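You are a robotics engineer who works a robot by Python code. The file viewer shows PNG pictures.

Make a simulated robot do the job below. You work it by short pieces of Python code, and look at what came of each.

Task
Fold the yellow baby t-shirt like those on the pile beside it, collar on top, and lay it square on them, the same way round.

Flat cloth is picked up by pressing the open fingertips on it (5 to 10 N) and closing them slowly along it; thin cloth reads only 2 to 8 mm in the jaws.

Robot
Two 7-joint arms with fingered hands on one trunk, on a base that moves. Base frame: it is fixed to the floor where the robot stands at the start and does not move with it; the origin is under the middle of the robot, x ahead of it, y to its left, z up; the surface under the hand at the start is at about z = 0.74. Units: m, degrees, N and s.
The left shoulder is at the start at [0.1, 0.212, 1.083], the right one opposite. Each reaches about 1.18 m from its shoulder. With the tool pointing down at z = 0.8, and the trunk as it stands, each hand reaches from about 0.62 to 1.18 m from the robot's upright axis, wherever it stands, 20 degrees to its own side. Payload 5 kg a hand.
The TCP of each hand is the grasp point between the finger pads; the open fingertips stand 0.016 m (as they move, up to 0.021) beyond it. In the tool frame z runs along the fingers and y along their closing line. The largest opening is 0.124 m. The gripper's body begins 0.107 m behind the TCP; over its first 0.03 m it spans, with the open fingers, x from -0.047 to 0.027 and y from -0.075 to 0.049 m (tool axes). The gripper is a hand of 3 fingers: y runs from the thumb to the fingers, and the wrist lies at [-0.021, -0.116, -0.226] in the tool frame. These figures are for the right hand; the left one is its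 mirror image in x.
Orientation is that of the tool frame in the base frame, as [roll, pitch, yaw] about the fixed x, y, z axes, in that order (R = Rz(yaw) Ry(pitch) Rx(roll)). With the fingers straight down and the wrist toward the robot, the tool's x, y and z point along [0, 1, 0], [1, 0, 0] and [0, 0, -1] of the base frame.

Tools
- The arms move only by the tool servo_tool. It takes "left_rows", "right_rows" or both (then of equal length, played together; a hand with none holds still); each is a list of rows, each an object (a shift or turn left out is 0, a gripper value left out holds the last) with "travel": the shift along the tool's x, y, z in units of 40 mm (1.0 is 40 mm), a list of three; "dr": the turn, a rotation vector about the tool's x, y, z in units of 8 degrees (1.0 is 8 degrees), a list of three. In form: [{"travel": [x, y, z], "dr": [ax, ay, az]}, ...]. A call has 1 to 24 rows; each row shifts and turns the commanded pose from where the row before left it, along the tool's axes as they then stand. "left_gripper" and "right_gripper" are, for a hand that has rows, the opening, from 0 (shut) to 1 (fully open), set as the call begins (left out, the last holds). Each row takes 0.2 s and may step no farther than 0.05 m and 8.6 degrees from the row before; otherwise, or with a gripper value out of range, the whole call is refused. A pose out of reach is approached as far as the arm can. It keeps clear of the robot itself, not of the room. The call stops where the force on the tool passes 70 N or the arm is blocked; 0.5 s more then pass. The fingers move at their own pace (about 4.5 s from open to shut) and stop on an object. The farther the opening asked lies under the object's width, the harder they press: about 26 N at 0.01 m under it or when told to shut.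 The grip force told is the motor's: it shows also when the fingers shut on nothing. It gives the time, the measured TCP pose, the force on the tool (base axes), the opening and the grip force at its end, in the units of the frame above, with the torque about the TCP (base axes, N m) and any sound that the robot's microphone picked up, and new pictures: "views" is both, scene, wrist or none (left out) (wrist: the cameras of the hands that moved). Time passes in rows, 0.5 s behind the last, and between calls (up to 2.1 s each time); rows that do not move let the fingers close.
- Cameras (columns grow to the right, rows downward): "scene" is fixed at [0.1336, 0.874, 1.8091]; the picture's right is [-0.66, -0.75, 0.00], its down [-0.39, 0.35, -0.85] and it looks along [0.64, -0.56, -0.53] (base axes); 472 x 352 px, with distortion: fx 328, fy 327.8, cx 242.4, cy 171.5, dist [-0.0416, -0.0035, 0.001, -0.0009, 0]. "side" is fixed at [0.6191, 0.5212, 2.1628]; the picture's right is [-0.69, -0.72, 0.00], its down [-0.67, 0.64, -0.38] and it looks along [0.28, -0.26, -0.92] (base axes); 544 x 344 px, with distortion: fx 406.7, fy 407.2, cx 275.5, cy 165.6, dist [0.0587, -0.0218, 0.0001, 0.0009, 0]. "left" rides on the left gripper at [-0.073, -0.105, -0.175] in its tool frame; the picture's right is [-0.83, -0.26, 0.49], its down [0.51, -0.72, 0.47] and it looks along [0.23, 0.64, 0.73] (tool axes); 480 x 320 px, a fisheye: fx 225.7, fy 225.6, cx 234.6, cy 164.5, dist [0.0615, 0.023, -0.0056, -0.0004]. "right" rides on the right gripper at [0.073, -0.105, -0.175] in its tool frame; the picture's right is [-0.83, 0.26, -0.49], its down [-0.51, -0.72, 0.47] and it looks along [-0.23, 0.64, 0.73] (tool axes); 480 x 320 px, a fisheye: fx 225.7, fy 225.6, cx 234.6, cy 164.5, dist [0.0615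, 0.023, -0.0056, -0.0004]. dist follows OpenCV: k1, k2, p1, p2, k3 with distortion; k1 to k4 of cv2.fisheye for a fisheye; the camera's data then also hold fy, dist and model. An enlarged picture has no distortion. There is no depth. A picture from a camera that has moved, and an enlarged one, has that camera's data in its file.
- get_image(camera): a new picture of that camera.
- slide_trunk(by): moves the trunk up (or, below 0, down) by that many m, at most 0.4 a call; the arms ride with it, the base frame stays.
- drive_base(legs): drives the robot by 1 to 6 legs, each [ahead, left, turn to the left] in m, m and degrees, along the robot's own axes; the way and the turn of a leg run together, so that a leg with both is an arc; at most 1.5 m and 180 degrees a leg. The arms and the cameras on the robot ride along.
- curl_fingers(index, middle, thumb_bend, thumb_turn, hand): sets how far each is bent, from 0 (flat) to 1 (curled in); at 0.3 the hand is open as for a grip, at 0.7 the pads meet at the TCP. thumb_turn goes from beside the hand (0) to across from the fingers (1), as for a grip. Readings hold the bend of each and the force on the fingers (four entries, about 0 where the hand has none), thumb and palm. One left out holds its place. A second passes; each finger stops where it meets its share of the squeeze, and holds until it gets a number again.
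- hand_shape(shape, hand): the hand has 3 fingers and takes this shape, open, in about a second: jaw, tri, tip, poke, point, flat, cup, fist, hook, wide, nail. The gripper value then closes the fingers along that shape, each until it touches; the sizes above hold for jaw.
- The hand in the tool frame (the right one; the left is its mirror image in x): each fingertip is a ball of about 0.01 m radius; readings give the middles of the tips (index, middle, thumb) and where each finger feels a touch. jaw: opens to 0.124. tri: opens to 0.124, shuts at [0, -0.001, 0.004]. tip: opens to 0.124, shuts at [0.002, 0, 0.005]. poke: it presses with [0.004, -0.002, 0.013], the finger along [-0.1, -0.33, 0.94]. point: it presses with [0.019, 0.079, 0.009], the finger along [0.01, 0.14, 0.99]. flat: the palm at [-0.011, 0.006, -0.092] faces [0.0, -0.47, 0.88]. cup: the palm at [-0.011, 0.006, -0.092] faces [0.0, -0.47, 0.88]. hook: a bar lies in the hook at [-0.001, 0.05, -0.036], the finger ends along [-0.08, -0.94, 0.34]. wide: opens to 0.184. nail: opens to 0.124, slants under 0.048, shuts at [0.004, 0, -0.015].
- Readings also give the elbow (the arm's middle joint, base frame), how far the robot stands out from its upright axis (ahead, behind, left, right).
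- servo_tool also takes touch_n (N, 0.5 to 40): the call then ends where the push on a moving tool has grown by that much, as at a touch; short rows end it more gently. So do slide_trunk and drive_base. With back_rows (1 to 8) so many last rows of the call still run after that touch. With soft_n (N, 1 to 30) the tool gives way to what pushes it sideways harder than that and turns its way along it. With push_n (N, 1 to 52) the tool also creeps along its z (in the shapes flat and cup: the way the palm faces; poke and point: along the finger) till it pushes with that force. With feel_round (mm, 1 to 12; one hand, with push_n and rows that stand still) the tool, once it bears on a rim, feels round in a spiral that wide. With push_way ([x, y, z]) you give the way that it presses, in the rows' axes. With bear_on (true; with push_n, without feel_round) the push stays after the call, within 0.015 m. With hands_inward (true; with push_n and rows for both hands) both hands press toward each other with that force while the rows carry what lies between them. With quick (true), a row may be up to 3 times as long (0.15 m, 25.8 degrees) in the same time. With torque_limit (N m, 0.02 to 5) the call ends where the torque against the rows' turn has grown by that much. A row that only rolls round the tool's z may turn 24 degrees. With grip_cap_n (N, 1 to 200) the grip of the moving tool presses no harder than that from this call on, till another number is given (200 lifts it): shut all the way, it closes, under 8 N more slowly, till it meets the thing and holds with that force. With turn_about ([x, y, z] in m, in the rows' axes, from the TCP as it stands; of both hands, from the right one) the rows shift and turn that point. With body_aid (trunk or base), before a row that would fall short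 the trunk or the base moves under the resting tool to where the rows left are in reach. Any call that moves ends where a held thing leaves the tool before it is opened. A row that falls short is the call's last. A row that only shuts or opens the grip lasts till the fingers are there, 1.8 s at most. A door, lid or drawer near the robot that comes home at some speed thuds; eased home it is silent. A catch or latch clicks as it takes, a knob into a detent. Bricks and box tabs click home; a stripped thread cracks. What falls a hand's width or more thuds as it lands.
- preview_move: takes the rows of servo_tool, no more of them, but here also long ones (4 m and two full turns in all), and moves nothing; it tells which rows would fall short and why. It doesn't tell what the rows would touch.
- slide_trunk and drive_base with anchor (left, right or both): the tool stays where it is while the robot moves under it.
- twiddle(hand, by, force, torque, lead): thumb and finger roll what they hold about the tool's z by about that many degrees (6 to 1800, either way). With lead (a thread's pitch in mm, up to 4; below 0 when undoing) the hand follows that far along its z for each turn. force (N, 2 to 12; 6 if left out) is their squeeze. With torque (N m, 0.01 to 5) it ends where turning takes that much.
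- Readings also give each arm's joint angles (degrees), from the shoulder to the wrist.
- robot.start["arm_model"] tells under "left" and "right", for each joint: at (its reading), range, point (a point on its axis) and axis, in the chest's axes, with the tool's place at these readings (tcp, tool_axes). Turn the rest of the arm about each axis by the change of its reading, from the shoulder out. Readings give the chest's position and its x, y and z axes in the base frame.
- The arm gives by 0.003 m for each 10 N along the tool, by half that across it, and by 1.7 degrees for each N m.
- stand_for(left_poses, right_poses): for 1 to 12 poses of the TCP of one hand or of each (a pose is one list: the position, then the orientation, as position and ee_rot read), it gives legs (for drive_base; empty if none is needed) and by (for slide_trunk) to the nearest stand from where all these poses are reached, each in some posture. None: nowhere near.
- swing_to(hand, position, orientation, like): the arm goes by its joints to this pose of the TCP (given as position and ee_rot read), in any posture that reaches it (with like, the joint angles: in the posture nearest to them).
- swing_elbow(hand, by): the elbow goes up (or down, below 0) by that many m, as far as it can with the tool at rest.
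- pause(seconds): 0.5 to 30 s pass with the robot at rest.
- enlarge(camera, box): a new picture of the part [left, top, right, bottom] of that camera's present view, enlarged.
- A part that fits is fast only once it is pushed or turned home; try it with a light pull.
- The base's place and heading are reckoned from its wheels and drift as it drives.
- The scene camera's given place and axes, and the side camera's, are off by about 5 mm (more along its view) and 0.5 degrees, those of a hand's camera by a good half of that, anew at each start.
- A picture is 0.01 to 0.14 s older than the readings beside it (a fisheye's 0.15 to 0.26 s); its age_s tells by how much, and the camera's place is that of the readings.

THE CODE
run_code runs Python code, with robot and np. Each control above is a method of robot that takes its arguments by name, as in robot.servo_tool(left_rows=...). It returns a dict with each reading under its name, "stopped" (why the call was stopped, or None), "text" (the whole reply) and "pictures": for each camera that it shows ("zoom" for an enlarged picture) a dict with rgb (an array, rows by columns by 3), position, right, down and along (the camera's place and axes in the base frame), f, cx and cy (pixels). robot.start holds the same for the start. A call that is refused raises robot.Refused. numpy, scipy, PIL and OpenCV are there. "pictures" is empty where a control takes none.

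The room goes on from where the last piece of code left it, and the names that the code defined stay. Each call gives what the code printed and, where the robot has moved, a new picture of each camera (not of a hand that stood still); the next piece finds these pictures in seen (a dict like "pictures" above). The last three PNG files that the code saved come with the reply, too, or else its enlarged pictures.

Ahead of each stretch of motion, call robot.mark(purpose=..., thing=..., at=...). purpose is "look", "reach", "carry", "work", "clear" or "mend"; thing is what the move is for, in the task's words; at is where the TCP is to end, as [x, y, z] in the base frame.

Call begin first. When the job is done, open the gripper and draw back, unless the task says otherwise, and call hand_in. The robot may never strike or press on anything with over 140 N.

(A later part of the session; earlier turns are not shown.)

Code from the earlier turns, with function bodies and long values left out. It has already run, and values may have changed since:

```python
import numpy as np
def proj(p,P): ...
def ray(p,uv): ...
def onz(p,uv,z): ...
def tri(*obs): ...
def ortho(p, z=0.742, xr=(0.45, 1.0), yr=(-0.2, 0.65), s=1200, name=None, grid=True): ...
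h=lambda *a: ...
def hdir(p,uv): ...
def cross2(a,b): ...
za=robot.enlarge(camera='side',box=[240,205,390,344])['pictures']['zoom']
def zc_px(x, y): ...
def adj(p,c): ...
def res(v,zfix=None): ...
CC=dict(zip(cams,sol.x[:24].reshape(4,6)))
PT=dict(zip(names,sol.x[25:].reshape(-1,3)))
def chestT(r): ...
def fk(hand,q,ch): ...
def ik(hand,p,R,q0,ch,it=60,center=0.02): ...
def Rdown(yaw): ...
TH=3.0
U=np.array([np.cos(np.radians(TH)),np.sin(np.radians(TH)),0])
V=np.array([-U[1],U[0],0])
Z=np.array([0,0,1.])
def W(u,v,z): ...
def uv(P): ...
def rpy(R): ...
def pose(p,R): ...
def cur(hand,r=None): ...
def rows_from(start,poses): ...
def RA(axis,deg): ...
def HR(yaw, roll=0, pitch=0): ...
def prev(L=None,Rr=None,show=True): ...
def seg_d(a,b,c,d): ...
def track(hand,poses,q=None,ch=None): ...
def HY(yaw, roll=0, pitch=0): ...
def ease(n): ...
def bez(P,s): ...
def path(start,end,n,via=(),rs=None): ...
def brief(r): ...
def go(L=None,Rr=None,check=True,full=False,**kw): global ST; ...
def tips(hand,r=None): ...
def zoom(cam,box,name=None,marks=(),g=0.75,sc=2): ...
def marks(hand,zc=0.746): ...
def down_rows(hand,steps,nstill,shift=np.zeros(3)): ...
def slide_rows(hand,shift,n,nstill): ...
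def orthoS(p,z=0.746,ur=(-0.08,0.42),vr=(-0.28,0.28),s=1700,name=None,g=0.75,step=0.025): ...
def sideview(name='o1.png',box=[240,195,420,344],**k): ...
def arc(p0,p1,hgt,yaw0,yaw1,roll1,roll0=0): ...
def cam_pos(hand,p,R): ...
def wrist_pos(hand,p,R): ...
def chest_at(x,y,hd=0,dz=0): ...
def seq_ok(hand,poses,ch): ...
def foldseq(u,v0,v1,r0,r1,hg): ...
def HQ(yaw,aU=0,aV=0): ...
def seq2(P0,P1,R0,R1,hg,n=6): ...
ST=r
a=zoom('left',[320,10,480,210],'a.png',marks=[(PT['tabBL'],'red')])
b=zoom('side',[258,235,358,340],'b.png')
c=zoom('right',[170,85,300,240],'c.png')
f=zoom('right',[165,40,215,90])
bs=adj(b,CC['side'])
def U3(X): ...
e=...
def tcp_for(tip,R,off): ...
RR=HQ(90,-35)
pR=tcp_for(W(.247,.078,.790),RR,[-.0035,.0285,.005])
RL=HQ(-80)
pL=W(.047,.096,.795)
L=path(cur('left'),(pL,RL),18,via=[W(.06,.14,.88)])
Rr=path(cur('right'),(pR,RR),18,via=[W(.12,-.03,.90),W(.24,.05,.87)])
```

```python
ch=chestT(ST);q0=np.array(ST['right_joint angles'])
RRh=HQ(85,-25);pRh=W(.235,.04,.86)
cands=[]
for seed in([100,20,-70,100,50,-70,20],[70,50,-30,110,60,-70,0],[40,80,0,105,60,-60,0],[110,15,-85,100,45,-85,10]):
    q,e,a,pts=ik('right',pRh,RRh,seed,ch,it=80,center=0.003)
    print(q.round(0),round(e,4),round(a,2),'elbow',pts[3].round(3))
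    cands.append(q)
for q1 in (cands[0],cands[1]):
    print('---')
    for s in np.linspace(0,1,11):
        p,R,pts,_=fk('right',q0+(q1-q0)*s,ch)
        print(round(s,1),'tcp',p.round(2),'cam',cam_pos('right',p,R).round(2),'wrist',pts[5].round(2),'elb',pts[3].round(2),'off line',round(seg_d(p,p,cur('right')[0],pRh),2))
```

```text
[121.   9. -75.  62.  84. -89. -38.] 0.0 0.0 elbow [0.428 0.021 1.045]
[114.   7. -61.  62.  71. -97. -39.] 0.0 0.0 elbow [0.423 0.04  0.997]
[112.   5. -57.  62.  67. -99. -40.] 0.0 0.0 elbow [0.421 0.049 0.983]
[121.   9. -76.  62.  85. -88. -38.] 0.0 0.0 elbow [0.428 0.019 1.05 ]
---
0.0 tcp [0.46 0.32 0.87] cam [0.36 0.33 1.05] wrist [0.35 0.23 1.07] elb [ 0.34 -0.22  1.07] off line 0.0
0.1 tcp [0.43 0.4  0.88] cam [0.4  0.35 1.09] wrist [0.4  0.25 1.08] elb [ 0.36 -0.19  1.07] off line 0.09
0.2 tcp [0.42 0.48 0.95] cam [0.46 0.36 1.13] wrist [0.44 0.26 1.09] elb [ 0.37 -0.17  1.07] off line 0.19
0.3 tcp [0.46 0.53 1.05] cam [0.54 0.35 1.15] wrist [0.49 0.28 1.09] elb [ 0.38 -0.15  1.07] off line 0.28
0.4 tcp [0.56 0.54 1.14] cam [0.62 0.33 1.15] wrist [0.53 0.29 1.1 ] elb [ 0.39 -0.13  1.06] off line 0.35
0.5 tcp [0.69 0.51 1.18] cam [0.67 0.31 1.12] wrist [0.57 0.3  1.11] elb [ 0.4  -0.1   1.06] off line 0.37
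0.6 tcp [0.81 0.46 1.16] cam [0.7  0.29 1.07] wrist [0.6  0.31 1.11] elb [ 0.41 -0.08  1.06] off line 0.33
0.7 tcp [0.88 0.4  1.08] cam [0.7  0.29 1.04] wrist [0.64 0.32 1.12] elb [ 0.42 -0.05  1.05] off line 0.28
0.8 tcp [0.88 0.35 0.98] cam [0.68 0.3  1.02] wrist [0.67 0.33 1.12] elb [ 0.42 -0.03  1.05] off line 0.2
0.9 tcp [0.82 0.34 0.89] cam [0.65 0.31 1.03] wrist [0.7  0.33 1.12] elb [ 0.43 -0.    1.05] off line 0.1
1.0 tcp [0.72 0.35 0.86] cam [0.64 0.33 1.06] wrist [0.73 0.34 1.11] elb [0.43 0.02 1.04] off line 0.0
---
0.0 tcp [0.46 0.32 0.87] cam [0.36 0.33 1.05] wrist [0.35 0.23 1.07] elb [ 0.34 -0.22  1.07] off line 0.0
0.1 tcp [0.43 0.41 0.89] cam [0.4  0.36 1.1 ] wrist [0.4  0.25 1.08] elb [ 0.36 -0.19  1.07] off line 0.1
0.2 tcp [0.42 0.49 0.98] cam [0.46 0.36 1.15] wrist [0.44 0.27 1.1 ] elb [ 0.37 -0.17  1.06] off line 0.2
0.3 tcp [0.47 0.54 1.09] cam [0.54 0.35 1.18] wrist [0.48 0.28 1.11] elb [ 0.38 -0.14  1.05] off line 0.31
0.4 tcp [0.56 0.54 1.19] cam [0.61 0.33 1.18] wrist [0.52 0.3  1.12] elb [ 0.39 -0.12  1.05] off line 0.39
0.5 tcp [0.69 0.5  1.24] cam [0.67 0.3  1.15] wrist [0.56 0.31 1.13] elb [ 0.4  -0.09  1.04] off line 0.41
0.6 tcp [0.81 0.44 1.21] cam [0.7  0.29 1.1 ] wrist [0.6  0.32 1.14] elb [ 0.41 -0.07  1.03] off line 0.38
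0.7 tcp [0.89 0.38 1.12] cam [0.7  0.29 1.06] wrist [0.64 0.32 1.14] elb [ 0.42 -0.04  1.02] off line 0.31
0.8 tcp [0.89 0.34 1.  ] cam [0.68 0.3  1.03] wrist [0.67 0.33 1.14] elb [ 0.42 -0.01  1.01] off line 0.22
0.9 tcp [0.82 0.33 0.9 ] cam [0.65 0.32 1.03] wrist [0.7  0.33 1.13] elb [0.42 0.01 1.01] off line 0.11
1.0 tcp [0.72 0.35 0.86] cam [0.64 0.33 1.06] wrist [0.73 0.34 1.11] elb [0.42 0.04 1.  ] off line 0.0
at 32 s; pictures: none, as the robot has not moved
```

```python
res_=[]
for x in(.5,.56,.62):
  for y in(.15,.25,.35):
    for z in(.95,1.02):
      for yaw,aU in((60,0),(80,-20),(80,-50)):
        P=np.array([x,y,z]);R_=HQ(yaw,aU)
        q1,e,a,pts=ik('right',P,R_,[125,35,-95,110,60,-60,10],ch,it=40,center=0.001)
        if e>1e-3:continue
        T=[fk('right',q0+(q1-q0)*s,ch) for s in np.linspace(0,1,13)]
        dev=max(seg_d(t[0],t[0],cur('right')[0],P) for t in T)
        res_.append((round(dev,3),x,y,z,yaw,aU,q1.round(0).tolist(),round(max(t[0][0] for t in T),2),round(max(t[0][1] for t in T),2)))
res_.sort()
for t in res_[:8]:print(t)
print([t for t in res_ if t[1]==.56 and t[2]==.25])
```

```text
(np.float64(0.22), 0.5, 0.35, 1.02, 60, 0, [135.0, 35.0, -79.0, 113.0, 92.0, -66.0, 18.0], np.float64(0.61), np.float64(0.49))
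(np.float64(0.232), 0.56, 0.35, 1.02, 60, 0, [134.0, 33.0, -80.0, 104.0, 94.0, -65.0, 11.0], np.float64(0.67), np.float64(0.49))
(np.float64(0.245), 0.5, 0.35, 0.95, 60, 0, [130.0, 36.0, -82.0, 116.0, 85.0, -62.0, 20.0], np.float64(0.6), np.float64(0.49))
(np.float64(0.248), 0.56, 0.35, 1.02, 80, -20, [140.0, 22.0, -85.0, 93.0, 104.0, -81.0, -12.0], np.float64(0.72), np.float64(0.52))
(np.float64(0.248), 0.62, 0.35, 1.02, 60, 0, [134.0, 30.0, -81.0, 95.0, 96.0, -65.0, 3.0], np.float64(0.73), np.float64(0.5))
(np.float64(0.253), 0.5, 0.35, 1.02, 80, -20, [141.0, 25.0, -84.0, 102.0, 103.0, -81.0, -5.0], np.float64(0.66), np.float64(0.52))
(np.float64(0.256), 0.56, 0.35, 0.95, 60, 0, [130.0, 34.0, -83.0, 107.0, 88.0, -61.0, 12.0], np.float64(0.65), np.float64(0.49))
(np.float64(0.256), 0.62, 0.35, 1.02, 80, -20, [140.0, 19.0, -86.0, 82.0, 104.0, -82.0, -20.0], np.float64(0.78), np.float64(0.53))
[(np.float64(0.268), 0.56, 0.25, 1.02, 60, 0, [135.0, 43.0, -81.0, 108.0, 99.0, -66.0, 3.0], np.float64(0.68), np.float64(0.46)), (np.float64(0.28), 0.56, 0.25, 0.95, 60, 0, [130.0, 45.0, -83.0, 110.0, 94.0, -61.0, 3.0], np.float64(0.67), np.float64(0.46)), (np.float64(0.291), 0.56, 0.25, 1.02, 80, -20, [141.0, 33.0, -86.0, 98.0, 106.0, -82.0, -18.0], np.float64(0.73), np.float64(0.49)), (np.float64(0.308), 0.56, 0.25, 0.95, 80, -20, [137.0, 34.0, -89.0, 101.0, 101.0, -78.0, -17.0], np.float64(0.72), np.float64(0.49)), (np.float64(0.322), 0.56, 0.25, 1.02, 80, -50, [147.0, 19.0, -96.0, 92.0, 99.0, -100.0, -15.0], np.float64(0.74), np.float64(0.53)), (np.float64(0.339), 0.56, 0.25, 0.95, 80, -50, [143.0, 20.0, -99.0, 95.0, 95.0, -97.0, -13.0], np.float64(0.73), np.float64(0.53))]
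at 32 s; pictures: none, as the robot has not moved
```

```python
def pv(tag,L=None,Rr=None):
    r=prev(L,Rr,show=False)
    if r:print(tag,[l.split('; another')[0].split('; with body')[0].split('; the last')[0].replace(' (1 is at the shoulder)','') for l in r['text'].split('\n') if 'fingertips' not in l])
parkR=(W(.1,-.22,.90),HQ(30));parkL=(W(.05,.22,.90),HQ(-40))
def solo(hand,poses,tag):
    n=len(poses)+1
    if hand=='left':pv(tag,[(cur('left')[0],cur('left')[1])]+poses,[parkR]*n)
    else:pv(tag,[parkL]*n,[cur('right')]+poses)
def Rt(yaw,tilt=0,aU=0):return RA(U,aU)@Rdown(TH+yaw)@RA([1,0,0],tilt)
print('tilt sign: wrist',wrist_pos('left',np.zeros(3),Rt(0,20)).round(3))
for yaw in(-50,-70):
    solo('left',[(W(.22,.06,.84),Rt(yaw,-25)),(W(.22,.06,.775),Rt(yaw,-25)),(W(.22,.11,.84),Rt(yaw,0,10)),(W(.22,.03,.83),Rt(yaw,0,40)),(W(.21,-.02,.79),Rt(yaw,0,65))],'L cuff %d'%yaw)
solo('left',[(W(.047,.096,.8),Rt(-80)),(W(.047,.096,.76),Rt(-80)),(W(.02,.11,.78),Rt(-60)),(W(.01,.06,.8),Rt(-60,0,35)),(W(.01,.01,.78),Rt(-60,0,65))],'L hem')
for yaw in(30,45,58):
    solo('right',[(W(.23,-.18,.82),Rt(yaw)),(W(.23,-.18,.76),Rt(yaw)),(W(.23,-.07,.86),Rt(yaw,0,-35)),(W(.23,.05,.79),Rt(yaw,0,-55)),(W(.23,.06,.79),Rt(yaw,0,-70))],'R sleeve %d'%yaw)
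for yaw in(30,45,60):
    solo('right',[(W(.01,-.125,.82),Rt(yaw)),(W(.01,-.125,.76),Rt(yaw)),(W(.01,-.07,.8),Rt(yaw,0,-35)),(W(.01,-.02,.78),Rt(yaw,0,-55)),(W(.01,-.02,.78),Rt(yaw,0,-70))],'R hemR %d'%yaw)
for yaw in(-90,-60):
    solo('right',[(W(.047,.096,.82),Rt(yaw)),(W(.047,.096,.76),Rt(yaw)),(W(.01,.06,.8),Rt(-60,0,35)),(W(.01,.01,.78),Rt(-60,0,65))],'R hemL %d'%yaw)
for yaw in(50,70):
    solo('right',[(W(.047,.096,.82),Rt(yaw)),(W(.047,.096,.76),Rt(yaw)),(W(.01,.01,.78),Rt(yaw,0,35))],'R hemL %d'%yaw)
```

```text
tilt sign: wrist [-0.033  0.019  0.252]
L cuff -50 ['left hand would fall short: row 5, 6 (row 5: joint 2 at its end; short by 0.041 m and 15.0 degrees']
L cuff -70 ['left hand would fall short: row 5, 6 (row 5: joint 2 at its end; short by 0.048 m and 18.0 degrees']
L hem ['left hand would fall short: row 6 (row 6: joint 2 at its end; short by 0.046 m and 25.0 degrees']
R sleeve 30 ['right hand would fall short: row 5, 6 (row 5: the arm would meet the other arm; short by 0.016 m and 2.0 degrees']
R sleeve 45 ['right hand would fall short: row 2, 3, 4, 6 (row 2: joint 7 at its end; short by 0.04 m and 6.0 degrees']
R sleeve 58 ['right hand would fall short: row 2, 3, 4, 5, 6 (row 2: joint 7 at its end; short by 0.085 m and 16.0 degrees']
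R hemR 30 ['every row is in reach']
R hemR 45 ['every row is in reach']
R hemR 60 ['right hand would fall short: row 2, 3 (row 2: joint 7 at its end; short by 0.009 m and 4.0 degrees']
R hemL -90 ['right hand would fall short: row 2, 3, 4 (row 2: the arm would meet the other arm; short by 0.012 m and 10.0 degrees']
R hemL -60 ['every row is in reach']
R hemL 50 ['every row is in reach']
R hemL 70 ['every row is in reach']
at 32 s; pictures: scene, side
```

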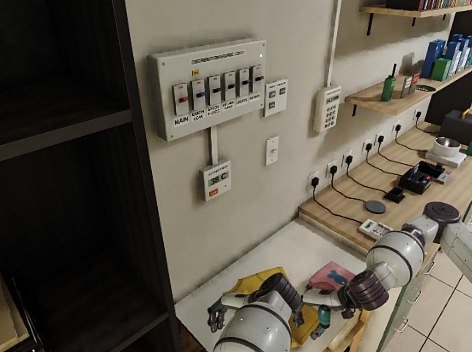

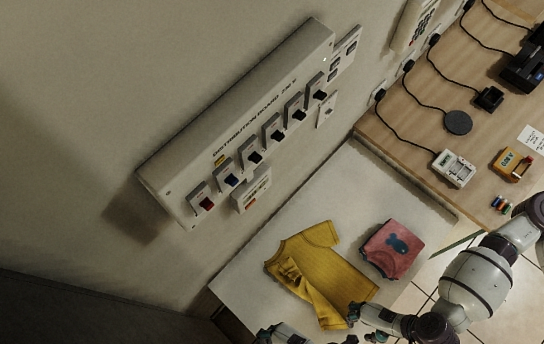

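```python
RL=Rt(-52,-21);thumb=np.array(ST['left_fingertips'][2])
pL=tcp_for(W(.219,.078,.792),RL,thumb)
print('wrist',wrist_pos('left',pL,RL).round(3),'cam',cam_pos('left',pL,RL).round(3))
L=path(cur('left'),(pL,RL),16,via=[W(.19,.09,.89)])
Rr=path(cur('right'),(W(.20,-.19,.87),Rt(25)),16,via=[W(.05,-.12,.90)])
for t in track('left',L)[::3]:print(t[3][3].round(2),t[3][4].round(2),t[3][5].round(2),'shelf corner dist %.3f'%seg_d(t[3][4][:2],t[3][5][:2],np.array([.57,.675]),np.array([.9,.66])))
robot.mark(purpose='mend',thing="take the yellow t-shirt's left cuff anew by its edge",at=[float(x) for x in pL])
r=go(L,Rr)
if r:
    a=zoom('left',[170,130,350,310],'a.png',marks=[(t,'cyan') for t in tips('left')]+[(np.r_[tips('left')[2][:2],0.758],'red'),(W(.2148,.0523,.7683),'lime'),(W(.2792,.0588,.7621),'lime')])
    c=zoom('right',[40,90,200,250],'c.png')
    sideview()
```

```text
wrist [0.618 0.512 0.978] cam [0.566 0.429 0.934]
[0.26 0.84 1.19] [0.35 0.72 1.17] [0.48 0.45 1.13] shelf corner dist 0.177
[0.27 0.82 1.21] [0.36 0.71 1.18] [0.49 0.45 1.12] shelf corner dist 0.172
[0.28 0.82 1.2 ] [0.38 0.71 1.17] [0.51 0.45 1.1 ] shelf corner dist 0.154
[0.29 0.81 1.18] [0.4  0.72 1.14] [0.55 0.47 1.05] shelf corner dist 0.124
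[0.31 0.8  1.17] [0.42 0.71 1.12] [0.59 0.5  1.01] shelf corner dist 0.092
[0.33 0.74 1.24] [0.44 0.68 1.16] [0.62 0.52 0.98] shelf corner dist 0.083
t 35.6 stopped None
left uvz [0.243  0.0501 0.8088] rpy [159.0, -0.1, 41.0] F [-0.3, 0.1, -0.2] w 0.0564 g 0.2 ff [0.0, 0.1, 0.0, 0.1, 0.0, 0.0]
    tips [[-0.008, 0.0371, 0.0052], [0.0159, 0.0365, 0.0052], [-0.0004, -0.0399, 0.0025]] q [-51.5, 133.8, 73.4, 94.8, 91.7, -17.0, -1.5] elb [0.3099, 0.8078, 1.0911]
right uvz [ 0.2005 -0.19    0.8695] rpy [-179.9, 0.0, 117.9] F [0.0, -0.1, 0.1] w 0.034 g 0.1 ff [0.1, 0.1, 0.1, 0.0, 0.1, 0.1]
    tips [[0.009, 0.0284, 0.0047], [-0.0161, 0.0286, 0.0052], [0.0003, -0.029, 0.0041]] q [128.8, 48.7, -92.6, 98.6, -104.1, 55.3, -153.2] elb [0.2929, -0.2719, 1.101]
at 36 s; pictures: scene, right, left, side, a.png, c.png, o1.png
```

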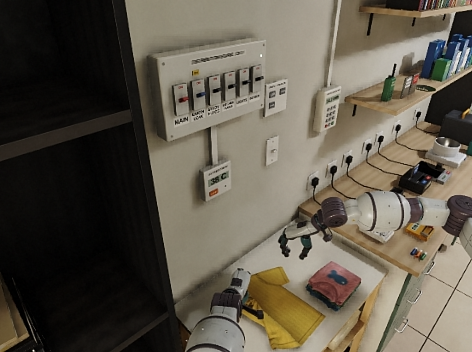

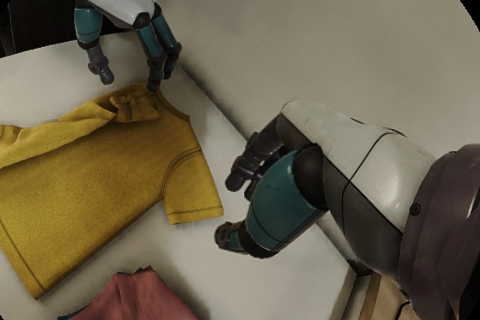

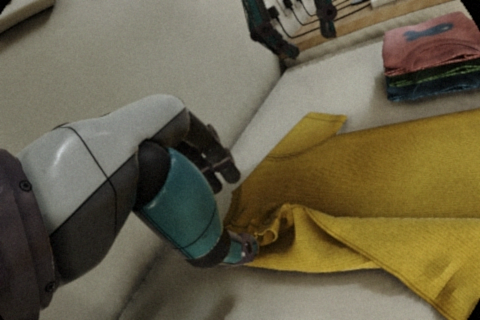

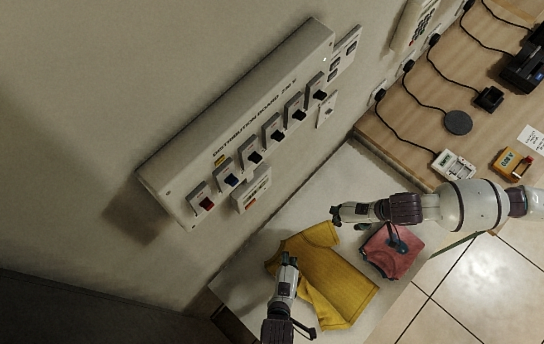

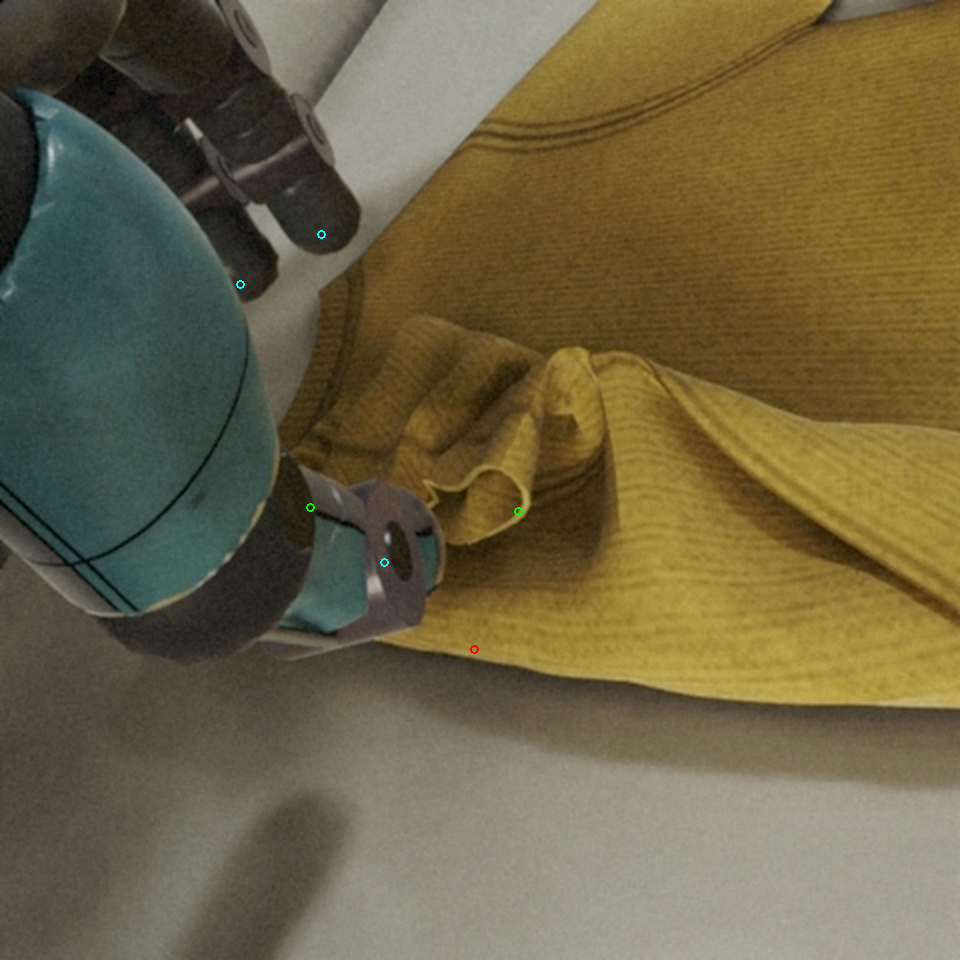

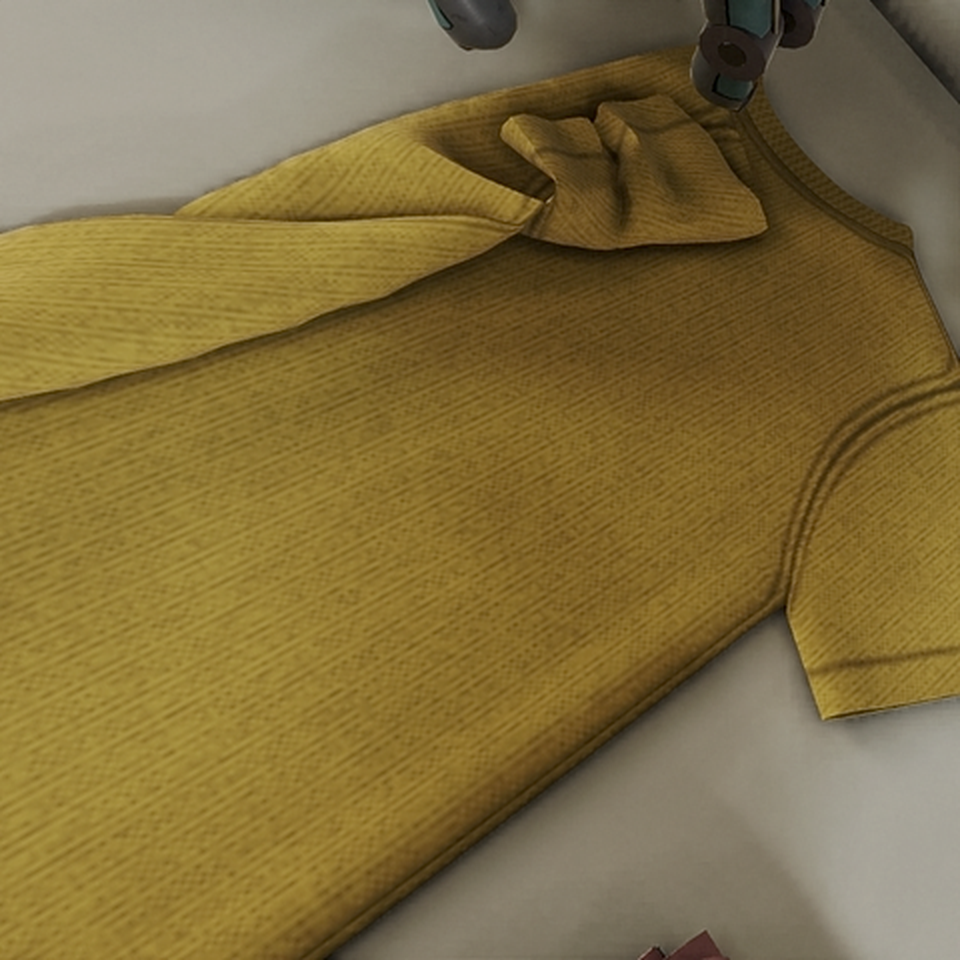

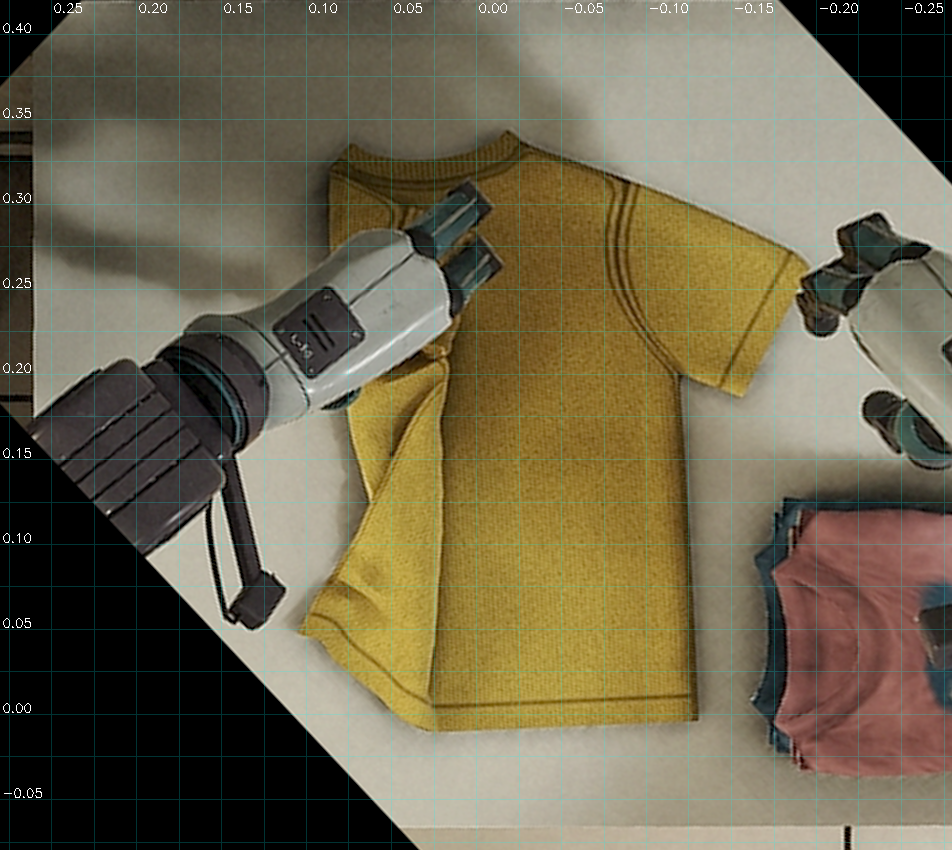

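```python
for n,ob in {'near corner':[(a,(527,505)),(c,(503,133))],'arch top':[(a,(490,467)),(c,(520,116))],'far of arch':[(a,(428,484)),(c,(588,120))],'pit':[(a,(592,355)),(c,(540,205))],'bend top':[(a,(418,317)),(c,(766,232))],'colR':[(a,(321,291)),(c,(910,226))]}.items():
    X,e=tri(*[(p,h(*q)) for p,q in ob]);print(n,U3(X),e)
for z in(.75,.755,.76):print(z,'tube bottom',U3(onz(a,h(462,544),z)),'valley',U3(onz(a,h(540,580),z)),'fold',U3(onz(a,h(500,662),z)))
print('pitR',U3(onz(c,h(789,606),.746)),'slBR',U3(onz(c,h(825,719),.746)))
ps=sideview(name=None);print(U3(onz(bs,h(697,85),.746)))
```

```text
near corner [0.2159 0.0501 0.7674] [0.0016, 0.0016]
arch top [0.22   0.0479 0.7768] [0.0008, 0.0008]
far of arch [0.244  0.0489 0.7663] [0.0011, 0.0011]
pit [0.2074 0.017  0.7753] [0.0006, 0.0006]
bend top [ 0.2799 -0.0056  0.7575] [0.0012, 0.0012]
colR [ 0.3399 -0.0218  0.7504] [0.0005, 0.0005]
0.75 tube bottom [0.2402 0.0543 0.75  ] valley [0.217  0.0582 0.75  ] fold [0.2191 0.0769 0.75  ]
0.755 tube bottom [0.2361 0.0564 0.755 ] valley [0.2134 0.0602 0.755 ] fold [0.2155 0.0784 0.755 ]
0.76 tube bottom [0.2319 0.0585 0.76  ] valley [0.2099 0.0622 0.76  ] fold [0.2119 0.0799 0.76  ]
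pitR [ 0.2028 -0.1228  0.746 ] slBR [ 0.1896 -0.1574  0.746 ]
[ 0.1984 -0.1201  0.746 ]
at 36 s; pictures: 142_zoom.png
```

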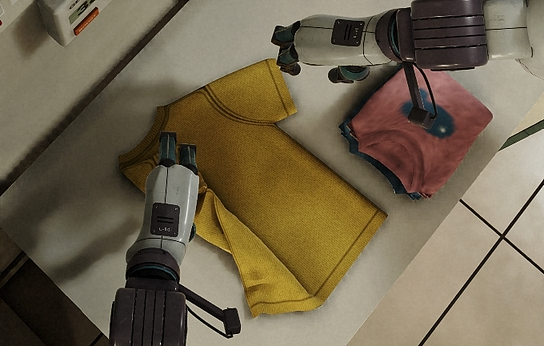

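```python
RL=Rt(-52,-23)
th=[(.214,.075,.783),(.209,.071,.769),(.207,.069,.760),(.208,.066,.7568),(.212,.058,.7565),(.217,.049,.7565),(.220,.043,.757)]
L=[(tcp_for(W(*t),RL,thumb),RL) for t in th]
robot.mark(purpose='mend',thing="take the yellow t-shirt's left cuff anew by its edge",at=[float(x) for x in L[-1][0]])
r=go(L,None)
if r:
    print(U3(tips('left')[2]))
    a=zoom('left',[190,150,330,290],'a.png')
    c=zoom('right',[80,50,190,160],'c.png')
```

```text
t 37.5 stopped None
left uvz [0.2416 0.0149 0.7769] rpy [157.2, 0.1, 41.1] F [-0.3, 1.0, 2.9] w 0.0551 g 0.0 ff [0.0, 0.0, 0.0, 0.1, 0.0, 0.1]
    tips [[-0.008, 0.0371, 0.0052], [0.0159, 0.0365, 0.0052], [0.0002, -0.0384, 0.0041]] q [-53.6, 136.9, 72.3, 94.3, 78.9, -12.8, 11.0] elb [0.3271, 0.789, 1.073]
right uvz [ 0.2006 -0.1896  0.8698] rpy [-179.9, 0.0, 117.9] F [0.0, 0.2, 0.4] w 0.034 g 0.1 ff [0.1, 0.0, 0.1, 0.0, 0.0, 0.0]
    tips [[0.009, 0.0284, 0.0047], [-0.0161, 0.0286, 0.0052], [0.0003, -0.029, 0.0041]] q [129.1, 48.7, -92.4, 98.7, -104.0, 55.6, -153.1] elb [0.2939, -0.2719, 1.0991]
[0.2209 0.0416 0.7582]
at 37 s; pictures: scene, left, side, a.png, c.png
```

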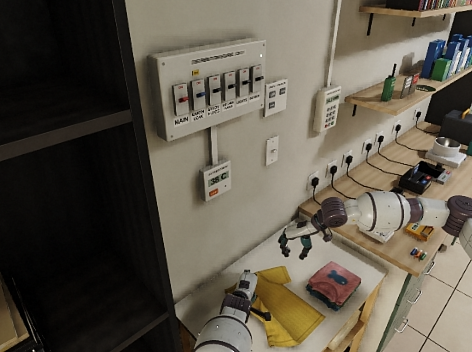

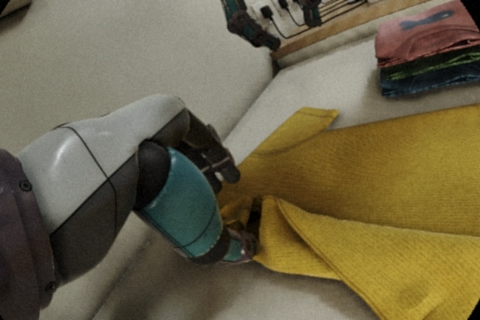

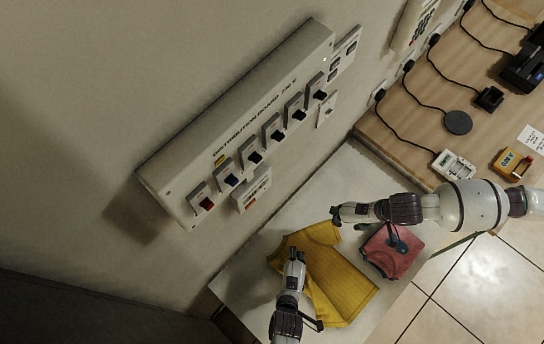

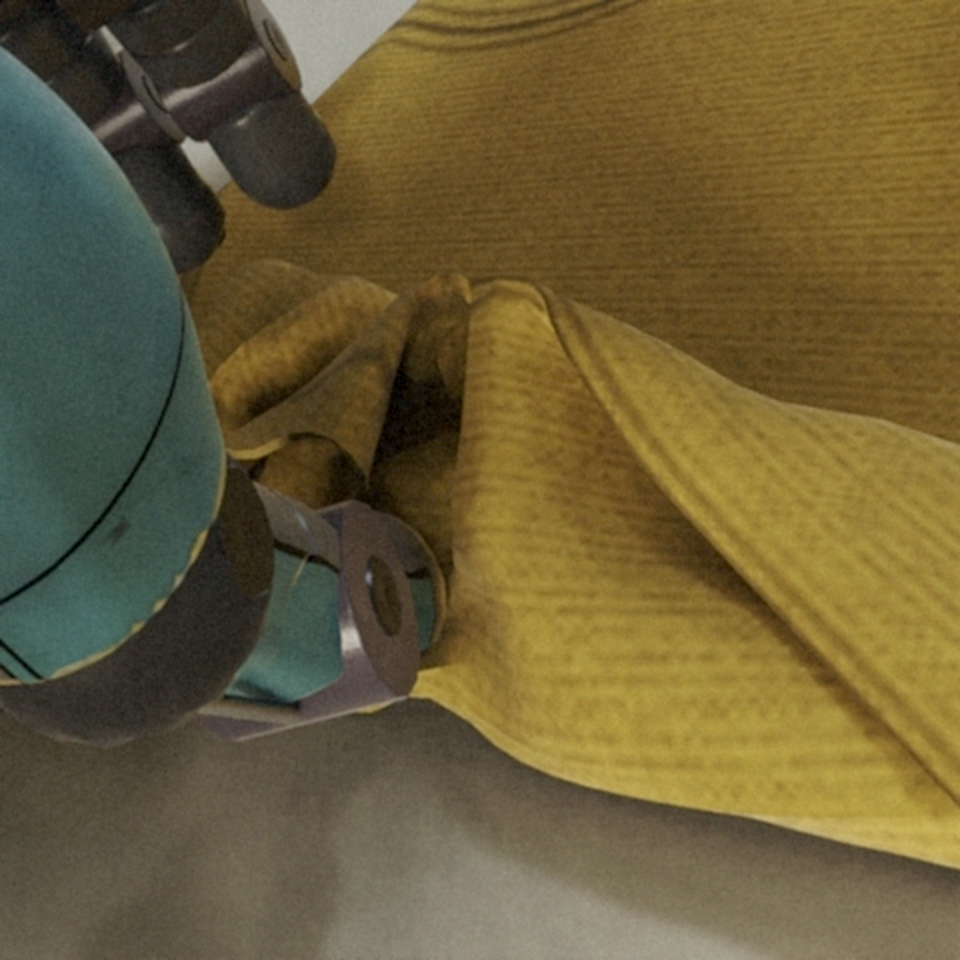

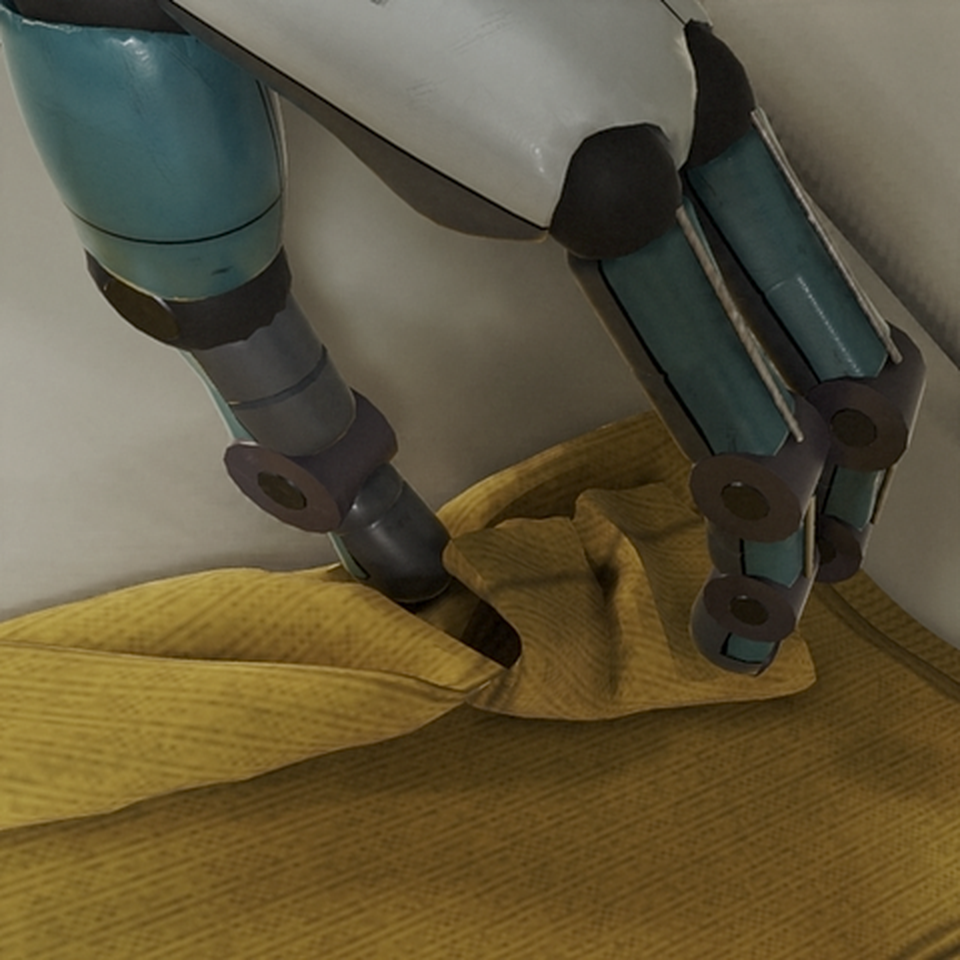

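```python
for n,ob in {'near corner':[(a,(370,487)),(c,(446,552))],'arch top':[(a,(305,434)),(c,(480,528))],'pit':[(a,(470,290)),(c,(500,672))]}.items():
    X,e=tri(*[(p,h(*q)) for p,q in ob]);print(n,U3(X),e)
print([U3(t) for t in tips('left')])
sideview()
```

```text
near corner [0.2238 0.0278 0.7697] [0.0026, 0.0026]
arch top [0.23   0.0258 0.7784] [0.0014, 0.0014]
pit [ 0.2158 -0.0044  0.7746] [0.0003, 0.0003]
[array([ 0.2577, -0.0186,  0.7865]), array([ 0.2761, -0.0034,  0.7862]), array([0.2209, 0.0416, 0.7582])]
at 37 s; pictures: o1.png
```

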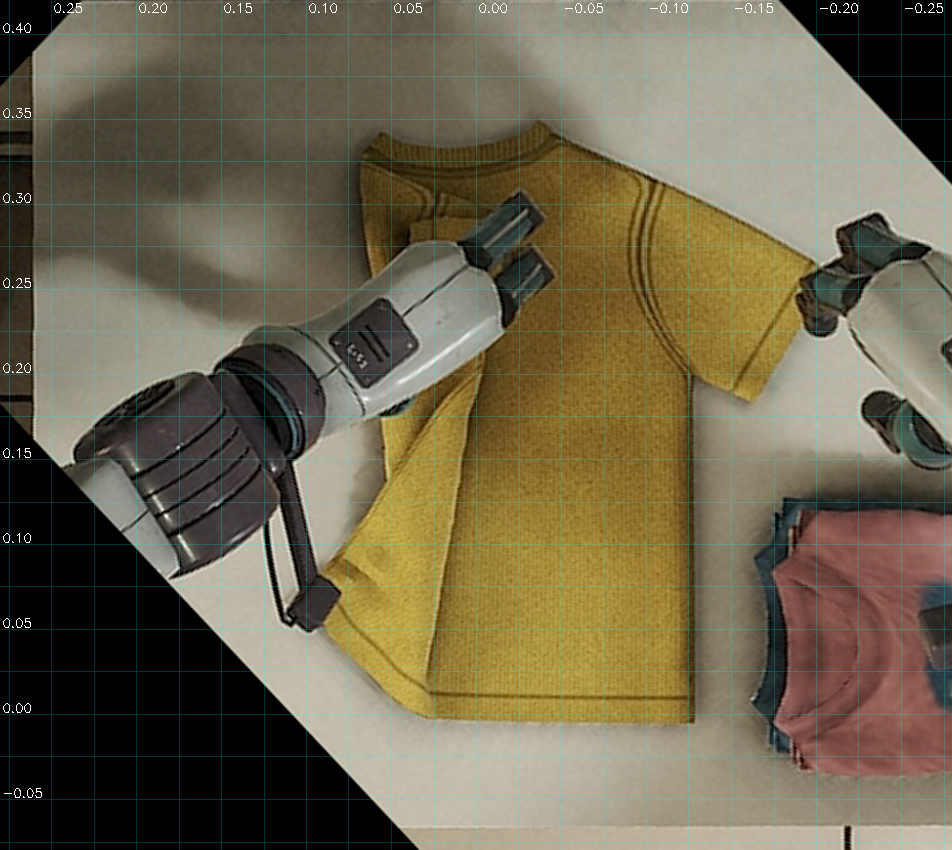

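```python
p,R=cur('left')
sh=[(0,0,.003),(-.001,-.004,.003),(-.002,-.008,.002),(-.003,-.011,.0015),(-.004,-.011,.0015),(-.005,-.010,.002),(-.006,-.008,.003),(-.007,-.006,.004),(-.007,-.005,.005),(-.007,-.004,.006),(-.007,-.004,.006),(-.007,-.004,.006),(-.007,-.004,.006)]
L=[(p+s[0]*U+s[1]*V+s[2]*Z,R) for s in sh]
robot.mark(purpose='mend',thing="grip the yellow t-shirt's left cuff",at=[float(x) for x in L[-1][0]])
r=go(L,None,left_gripper=0.0)
if r:
    print([U3(t) for t in tips('left')])
    a=zoom('left',[190,150,330,290],'a.png')
    c=zoom('right',[80,50,190,160],'c.png')
```

```text
t 40.3 stopped None
left uvz [0.2346 0.0102 0.7802] rpy [156.9, 0.2, 41.0] F [-0.1, 0.3, -0.1] w 0.0 g 26.4 ff [0.0, 0.0, 0.0, 0.0, 0.0, 0.0]
    tips [[-0.0107, 0.004, 0.0056], [0.0159, 0.0025, 0.0043], [-0.0002, -0.0114, 0.0042]] q [-54.1, 136.5, 73.3, 95.6, 74.7, -13.4, 15.0] elb [0.325, 0.7911, 1.0709]
right uvz [ 0.2007 -0.1899  0.8693] rpy [-179.9, 0.0, 117.9] F [0.1, -0.2, -0.1] w 0.034 g 0.1 ff [0.0, 0.0, 0.0, 0.0, 0.0, 0.0]
    tips [[0.009, 0.0284, 0.0047], [-0.0161, 0.0286, 0.0052], [0.0003, -0.029, 0.0041]] q [129.1, 48.7, -92.4, 98.7, -104.0, 55.6, -153.1] elb [0.2931, -0.272, 1.0991]
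[array([ 0.2297, -0.001 ,  0.7767]), array([0.2495, 0.0169, 0.7772]), array([0.2289, 0.0171, 0.7719])]
at 41 s; pictures: scene, left, side, a.png, c.png
```

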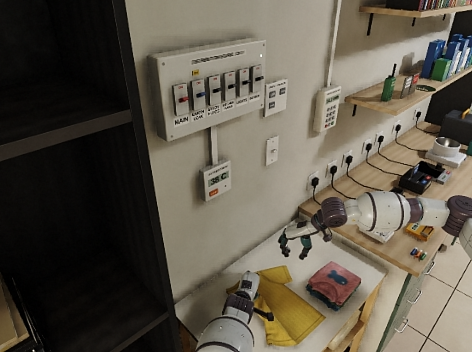

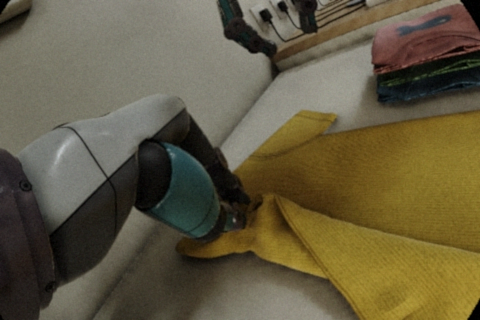

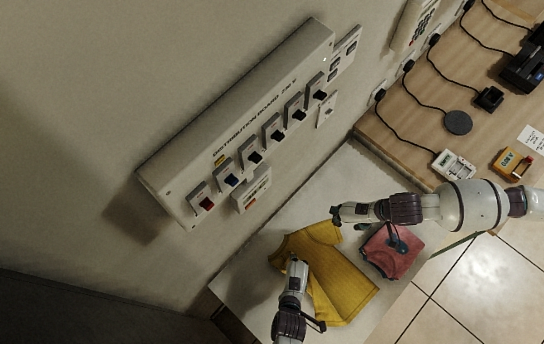

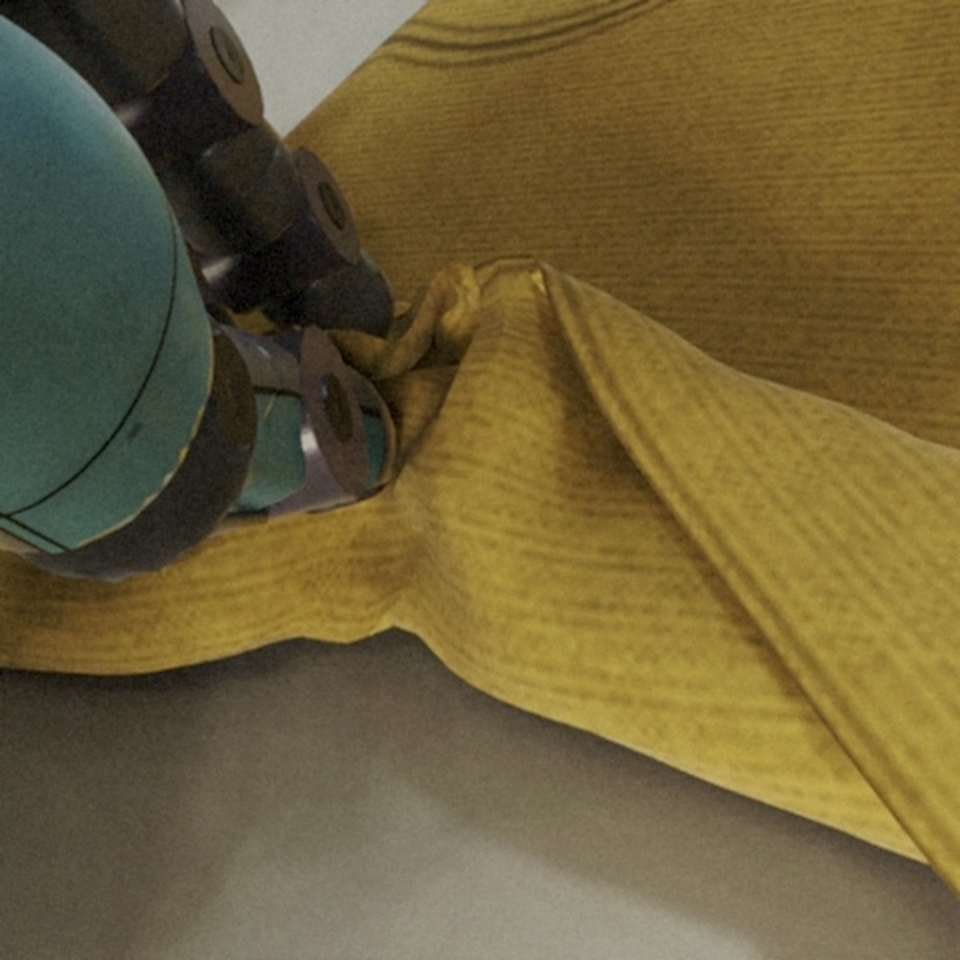

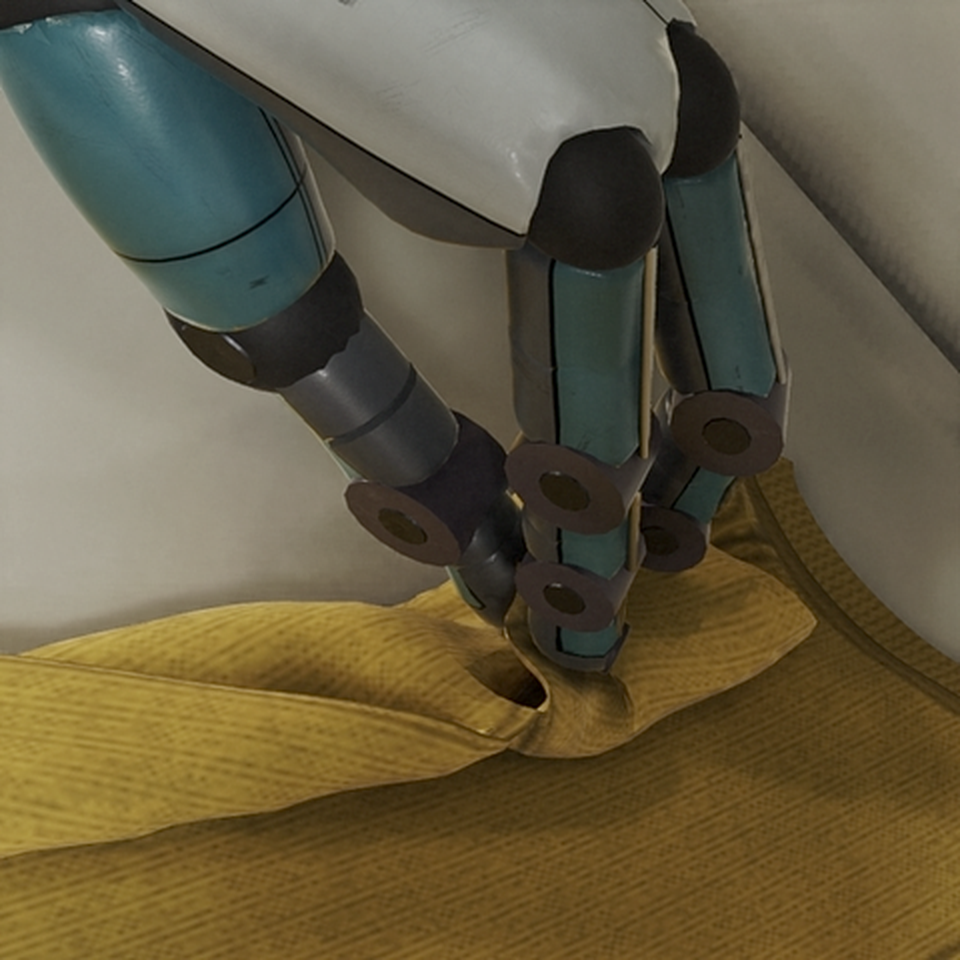

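```python
out=(W(.205,.140,.803),Rt(-55,0))
L=path(cur('left'),out,11,via=[W(.228,.035,.835),W(.21,.11,.83)])
print('wrist',wrist_pos('left',*out).round(3))
for aU in(20,30,40):
    pv('end %d'%aU,[out,(W(.205,.07,.83),Rt(-55,0,aU/2)),(W(.203,.0,.778),Rt(-55,0,aU))])
robot.mark(purpose='mend',thing="draw the yellow t-shirt's left sleeve out of its Z",at=[float(x) for x in out[0]])
r=go(L,None)
if r:
    a=zoom('left',[190,110,400,320],'a.png')
    c=zoom('right',[0,30,200,230],'c.png')
    sideview()
```

```text
wrist [0.63  0.548 1.029]
end 20 ['left hand would fall short: row 3 (row 3: joint 2 at its end; short by 0.031 m and 4.0 degrees']
end 30 ['left hand would fall short: row 3 (row 3: joint 2 at its end; short by 0.055 m and 10.0 degrees']
end 40 ['left hand would fall short: row 3 (row 3: joint 2 at its end; short by 0.071 m and 16.0 degrees']
t 43.5 stopped None
left uvz [0.2049 0.1403 0.8036] rpy [-179.7, 0.1, 38.1] F [0.0, 0.1, -0.2] w 0.0 g 25.7 ff [0.0, 0.0, 0.0, 0.0, 0.1, 0.0]
    tips [[-0.0078, 0.0052, 0.0056], [0.0165, 0.0022, 0.0039], [0.002, -0.0113, 0.0043]] q [-45.1, 131.7, 71.0, 93.7, 102.4, -40.9, -11.9] elb [0.296, 0.822, 1.1241]
right uvz [ 0.2009 -0.1901  0.8695] rpy [-179.9, 0.0, 117.9] F [0.0, 0.0, 0.0] w 0.034 g 0.0 ff [0.0, 0.0, 0.1, 0.1, 0.0, 0.1]
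    tips [[0.009, 0.0284, 0.0047], [-0.0161, 0.0286, 0.0052], [0.0003, -0.029, 0.0041]] q [129.0, 48.7, -92.4, 98.7, -104.0, 55.5, -153.2] elb [0.2931, -0.272, 1.0991]
at 44 s; pictures: scene, left, side, a.png, c.png, o1.png
```

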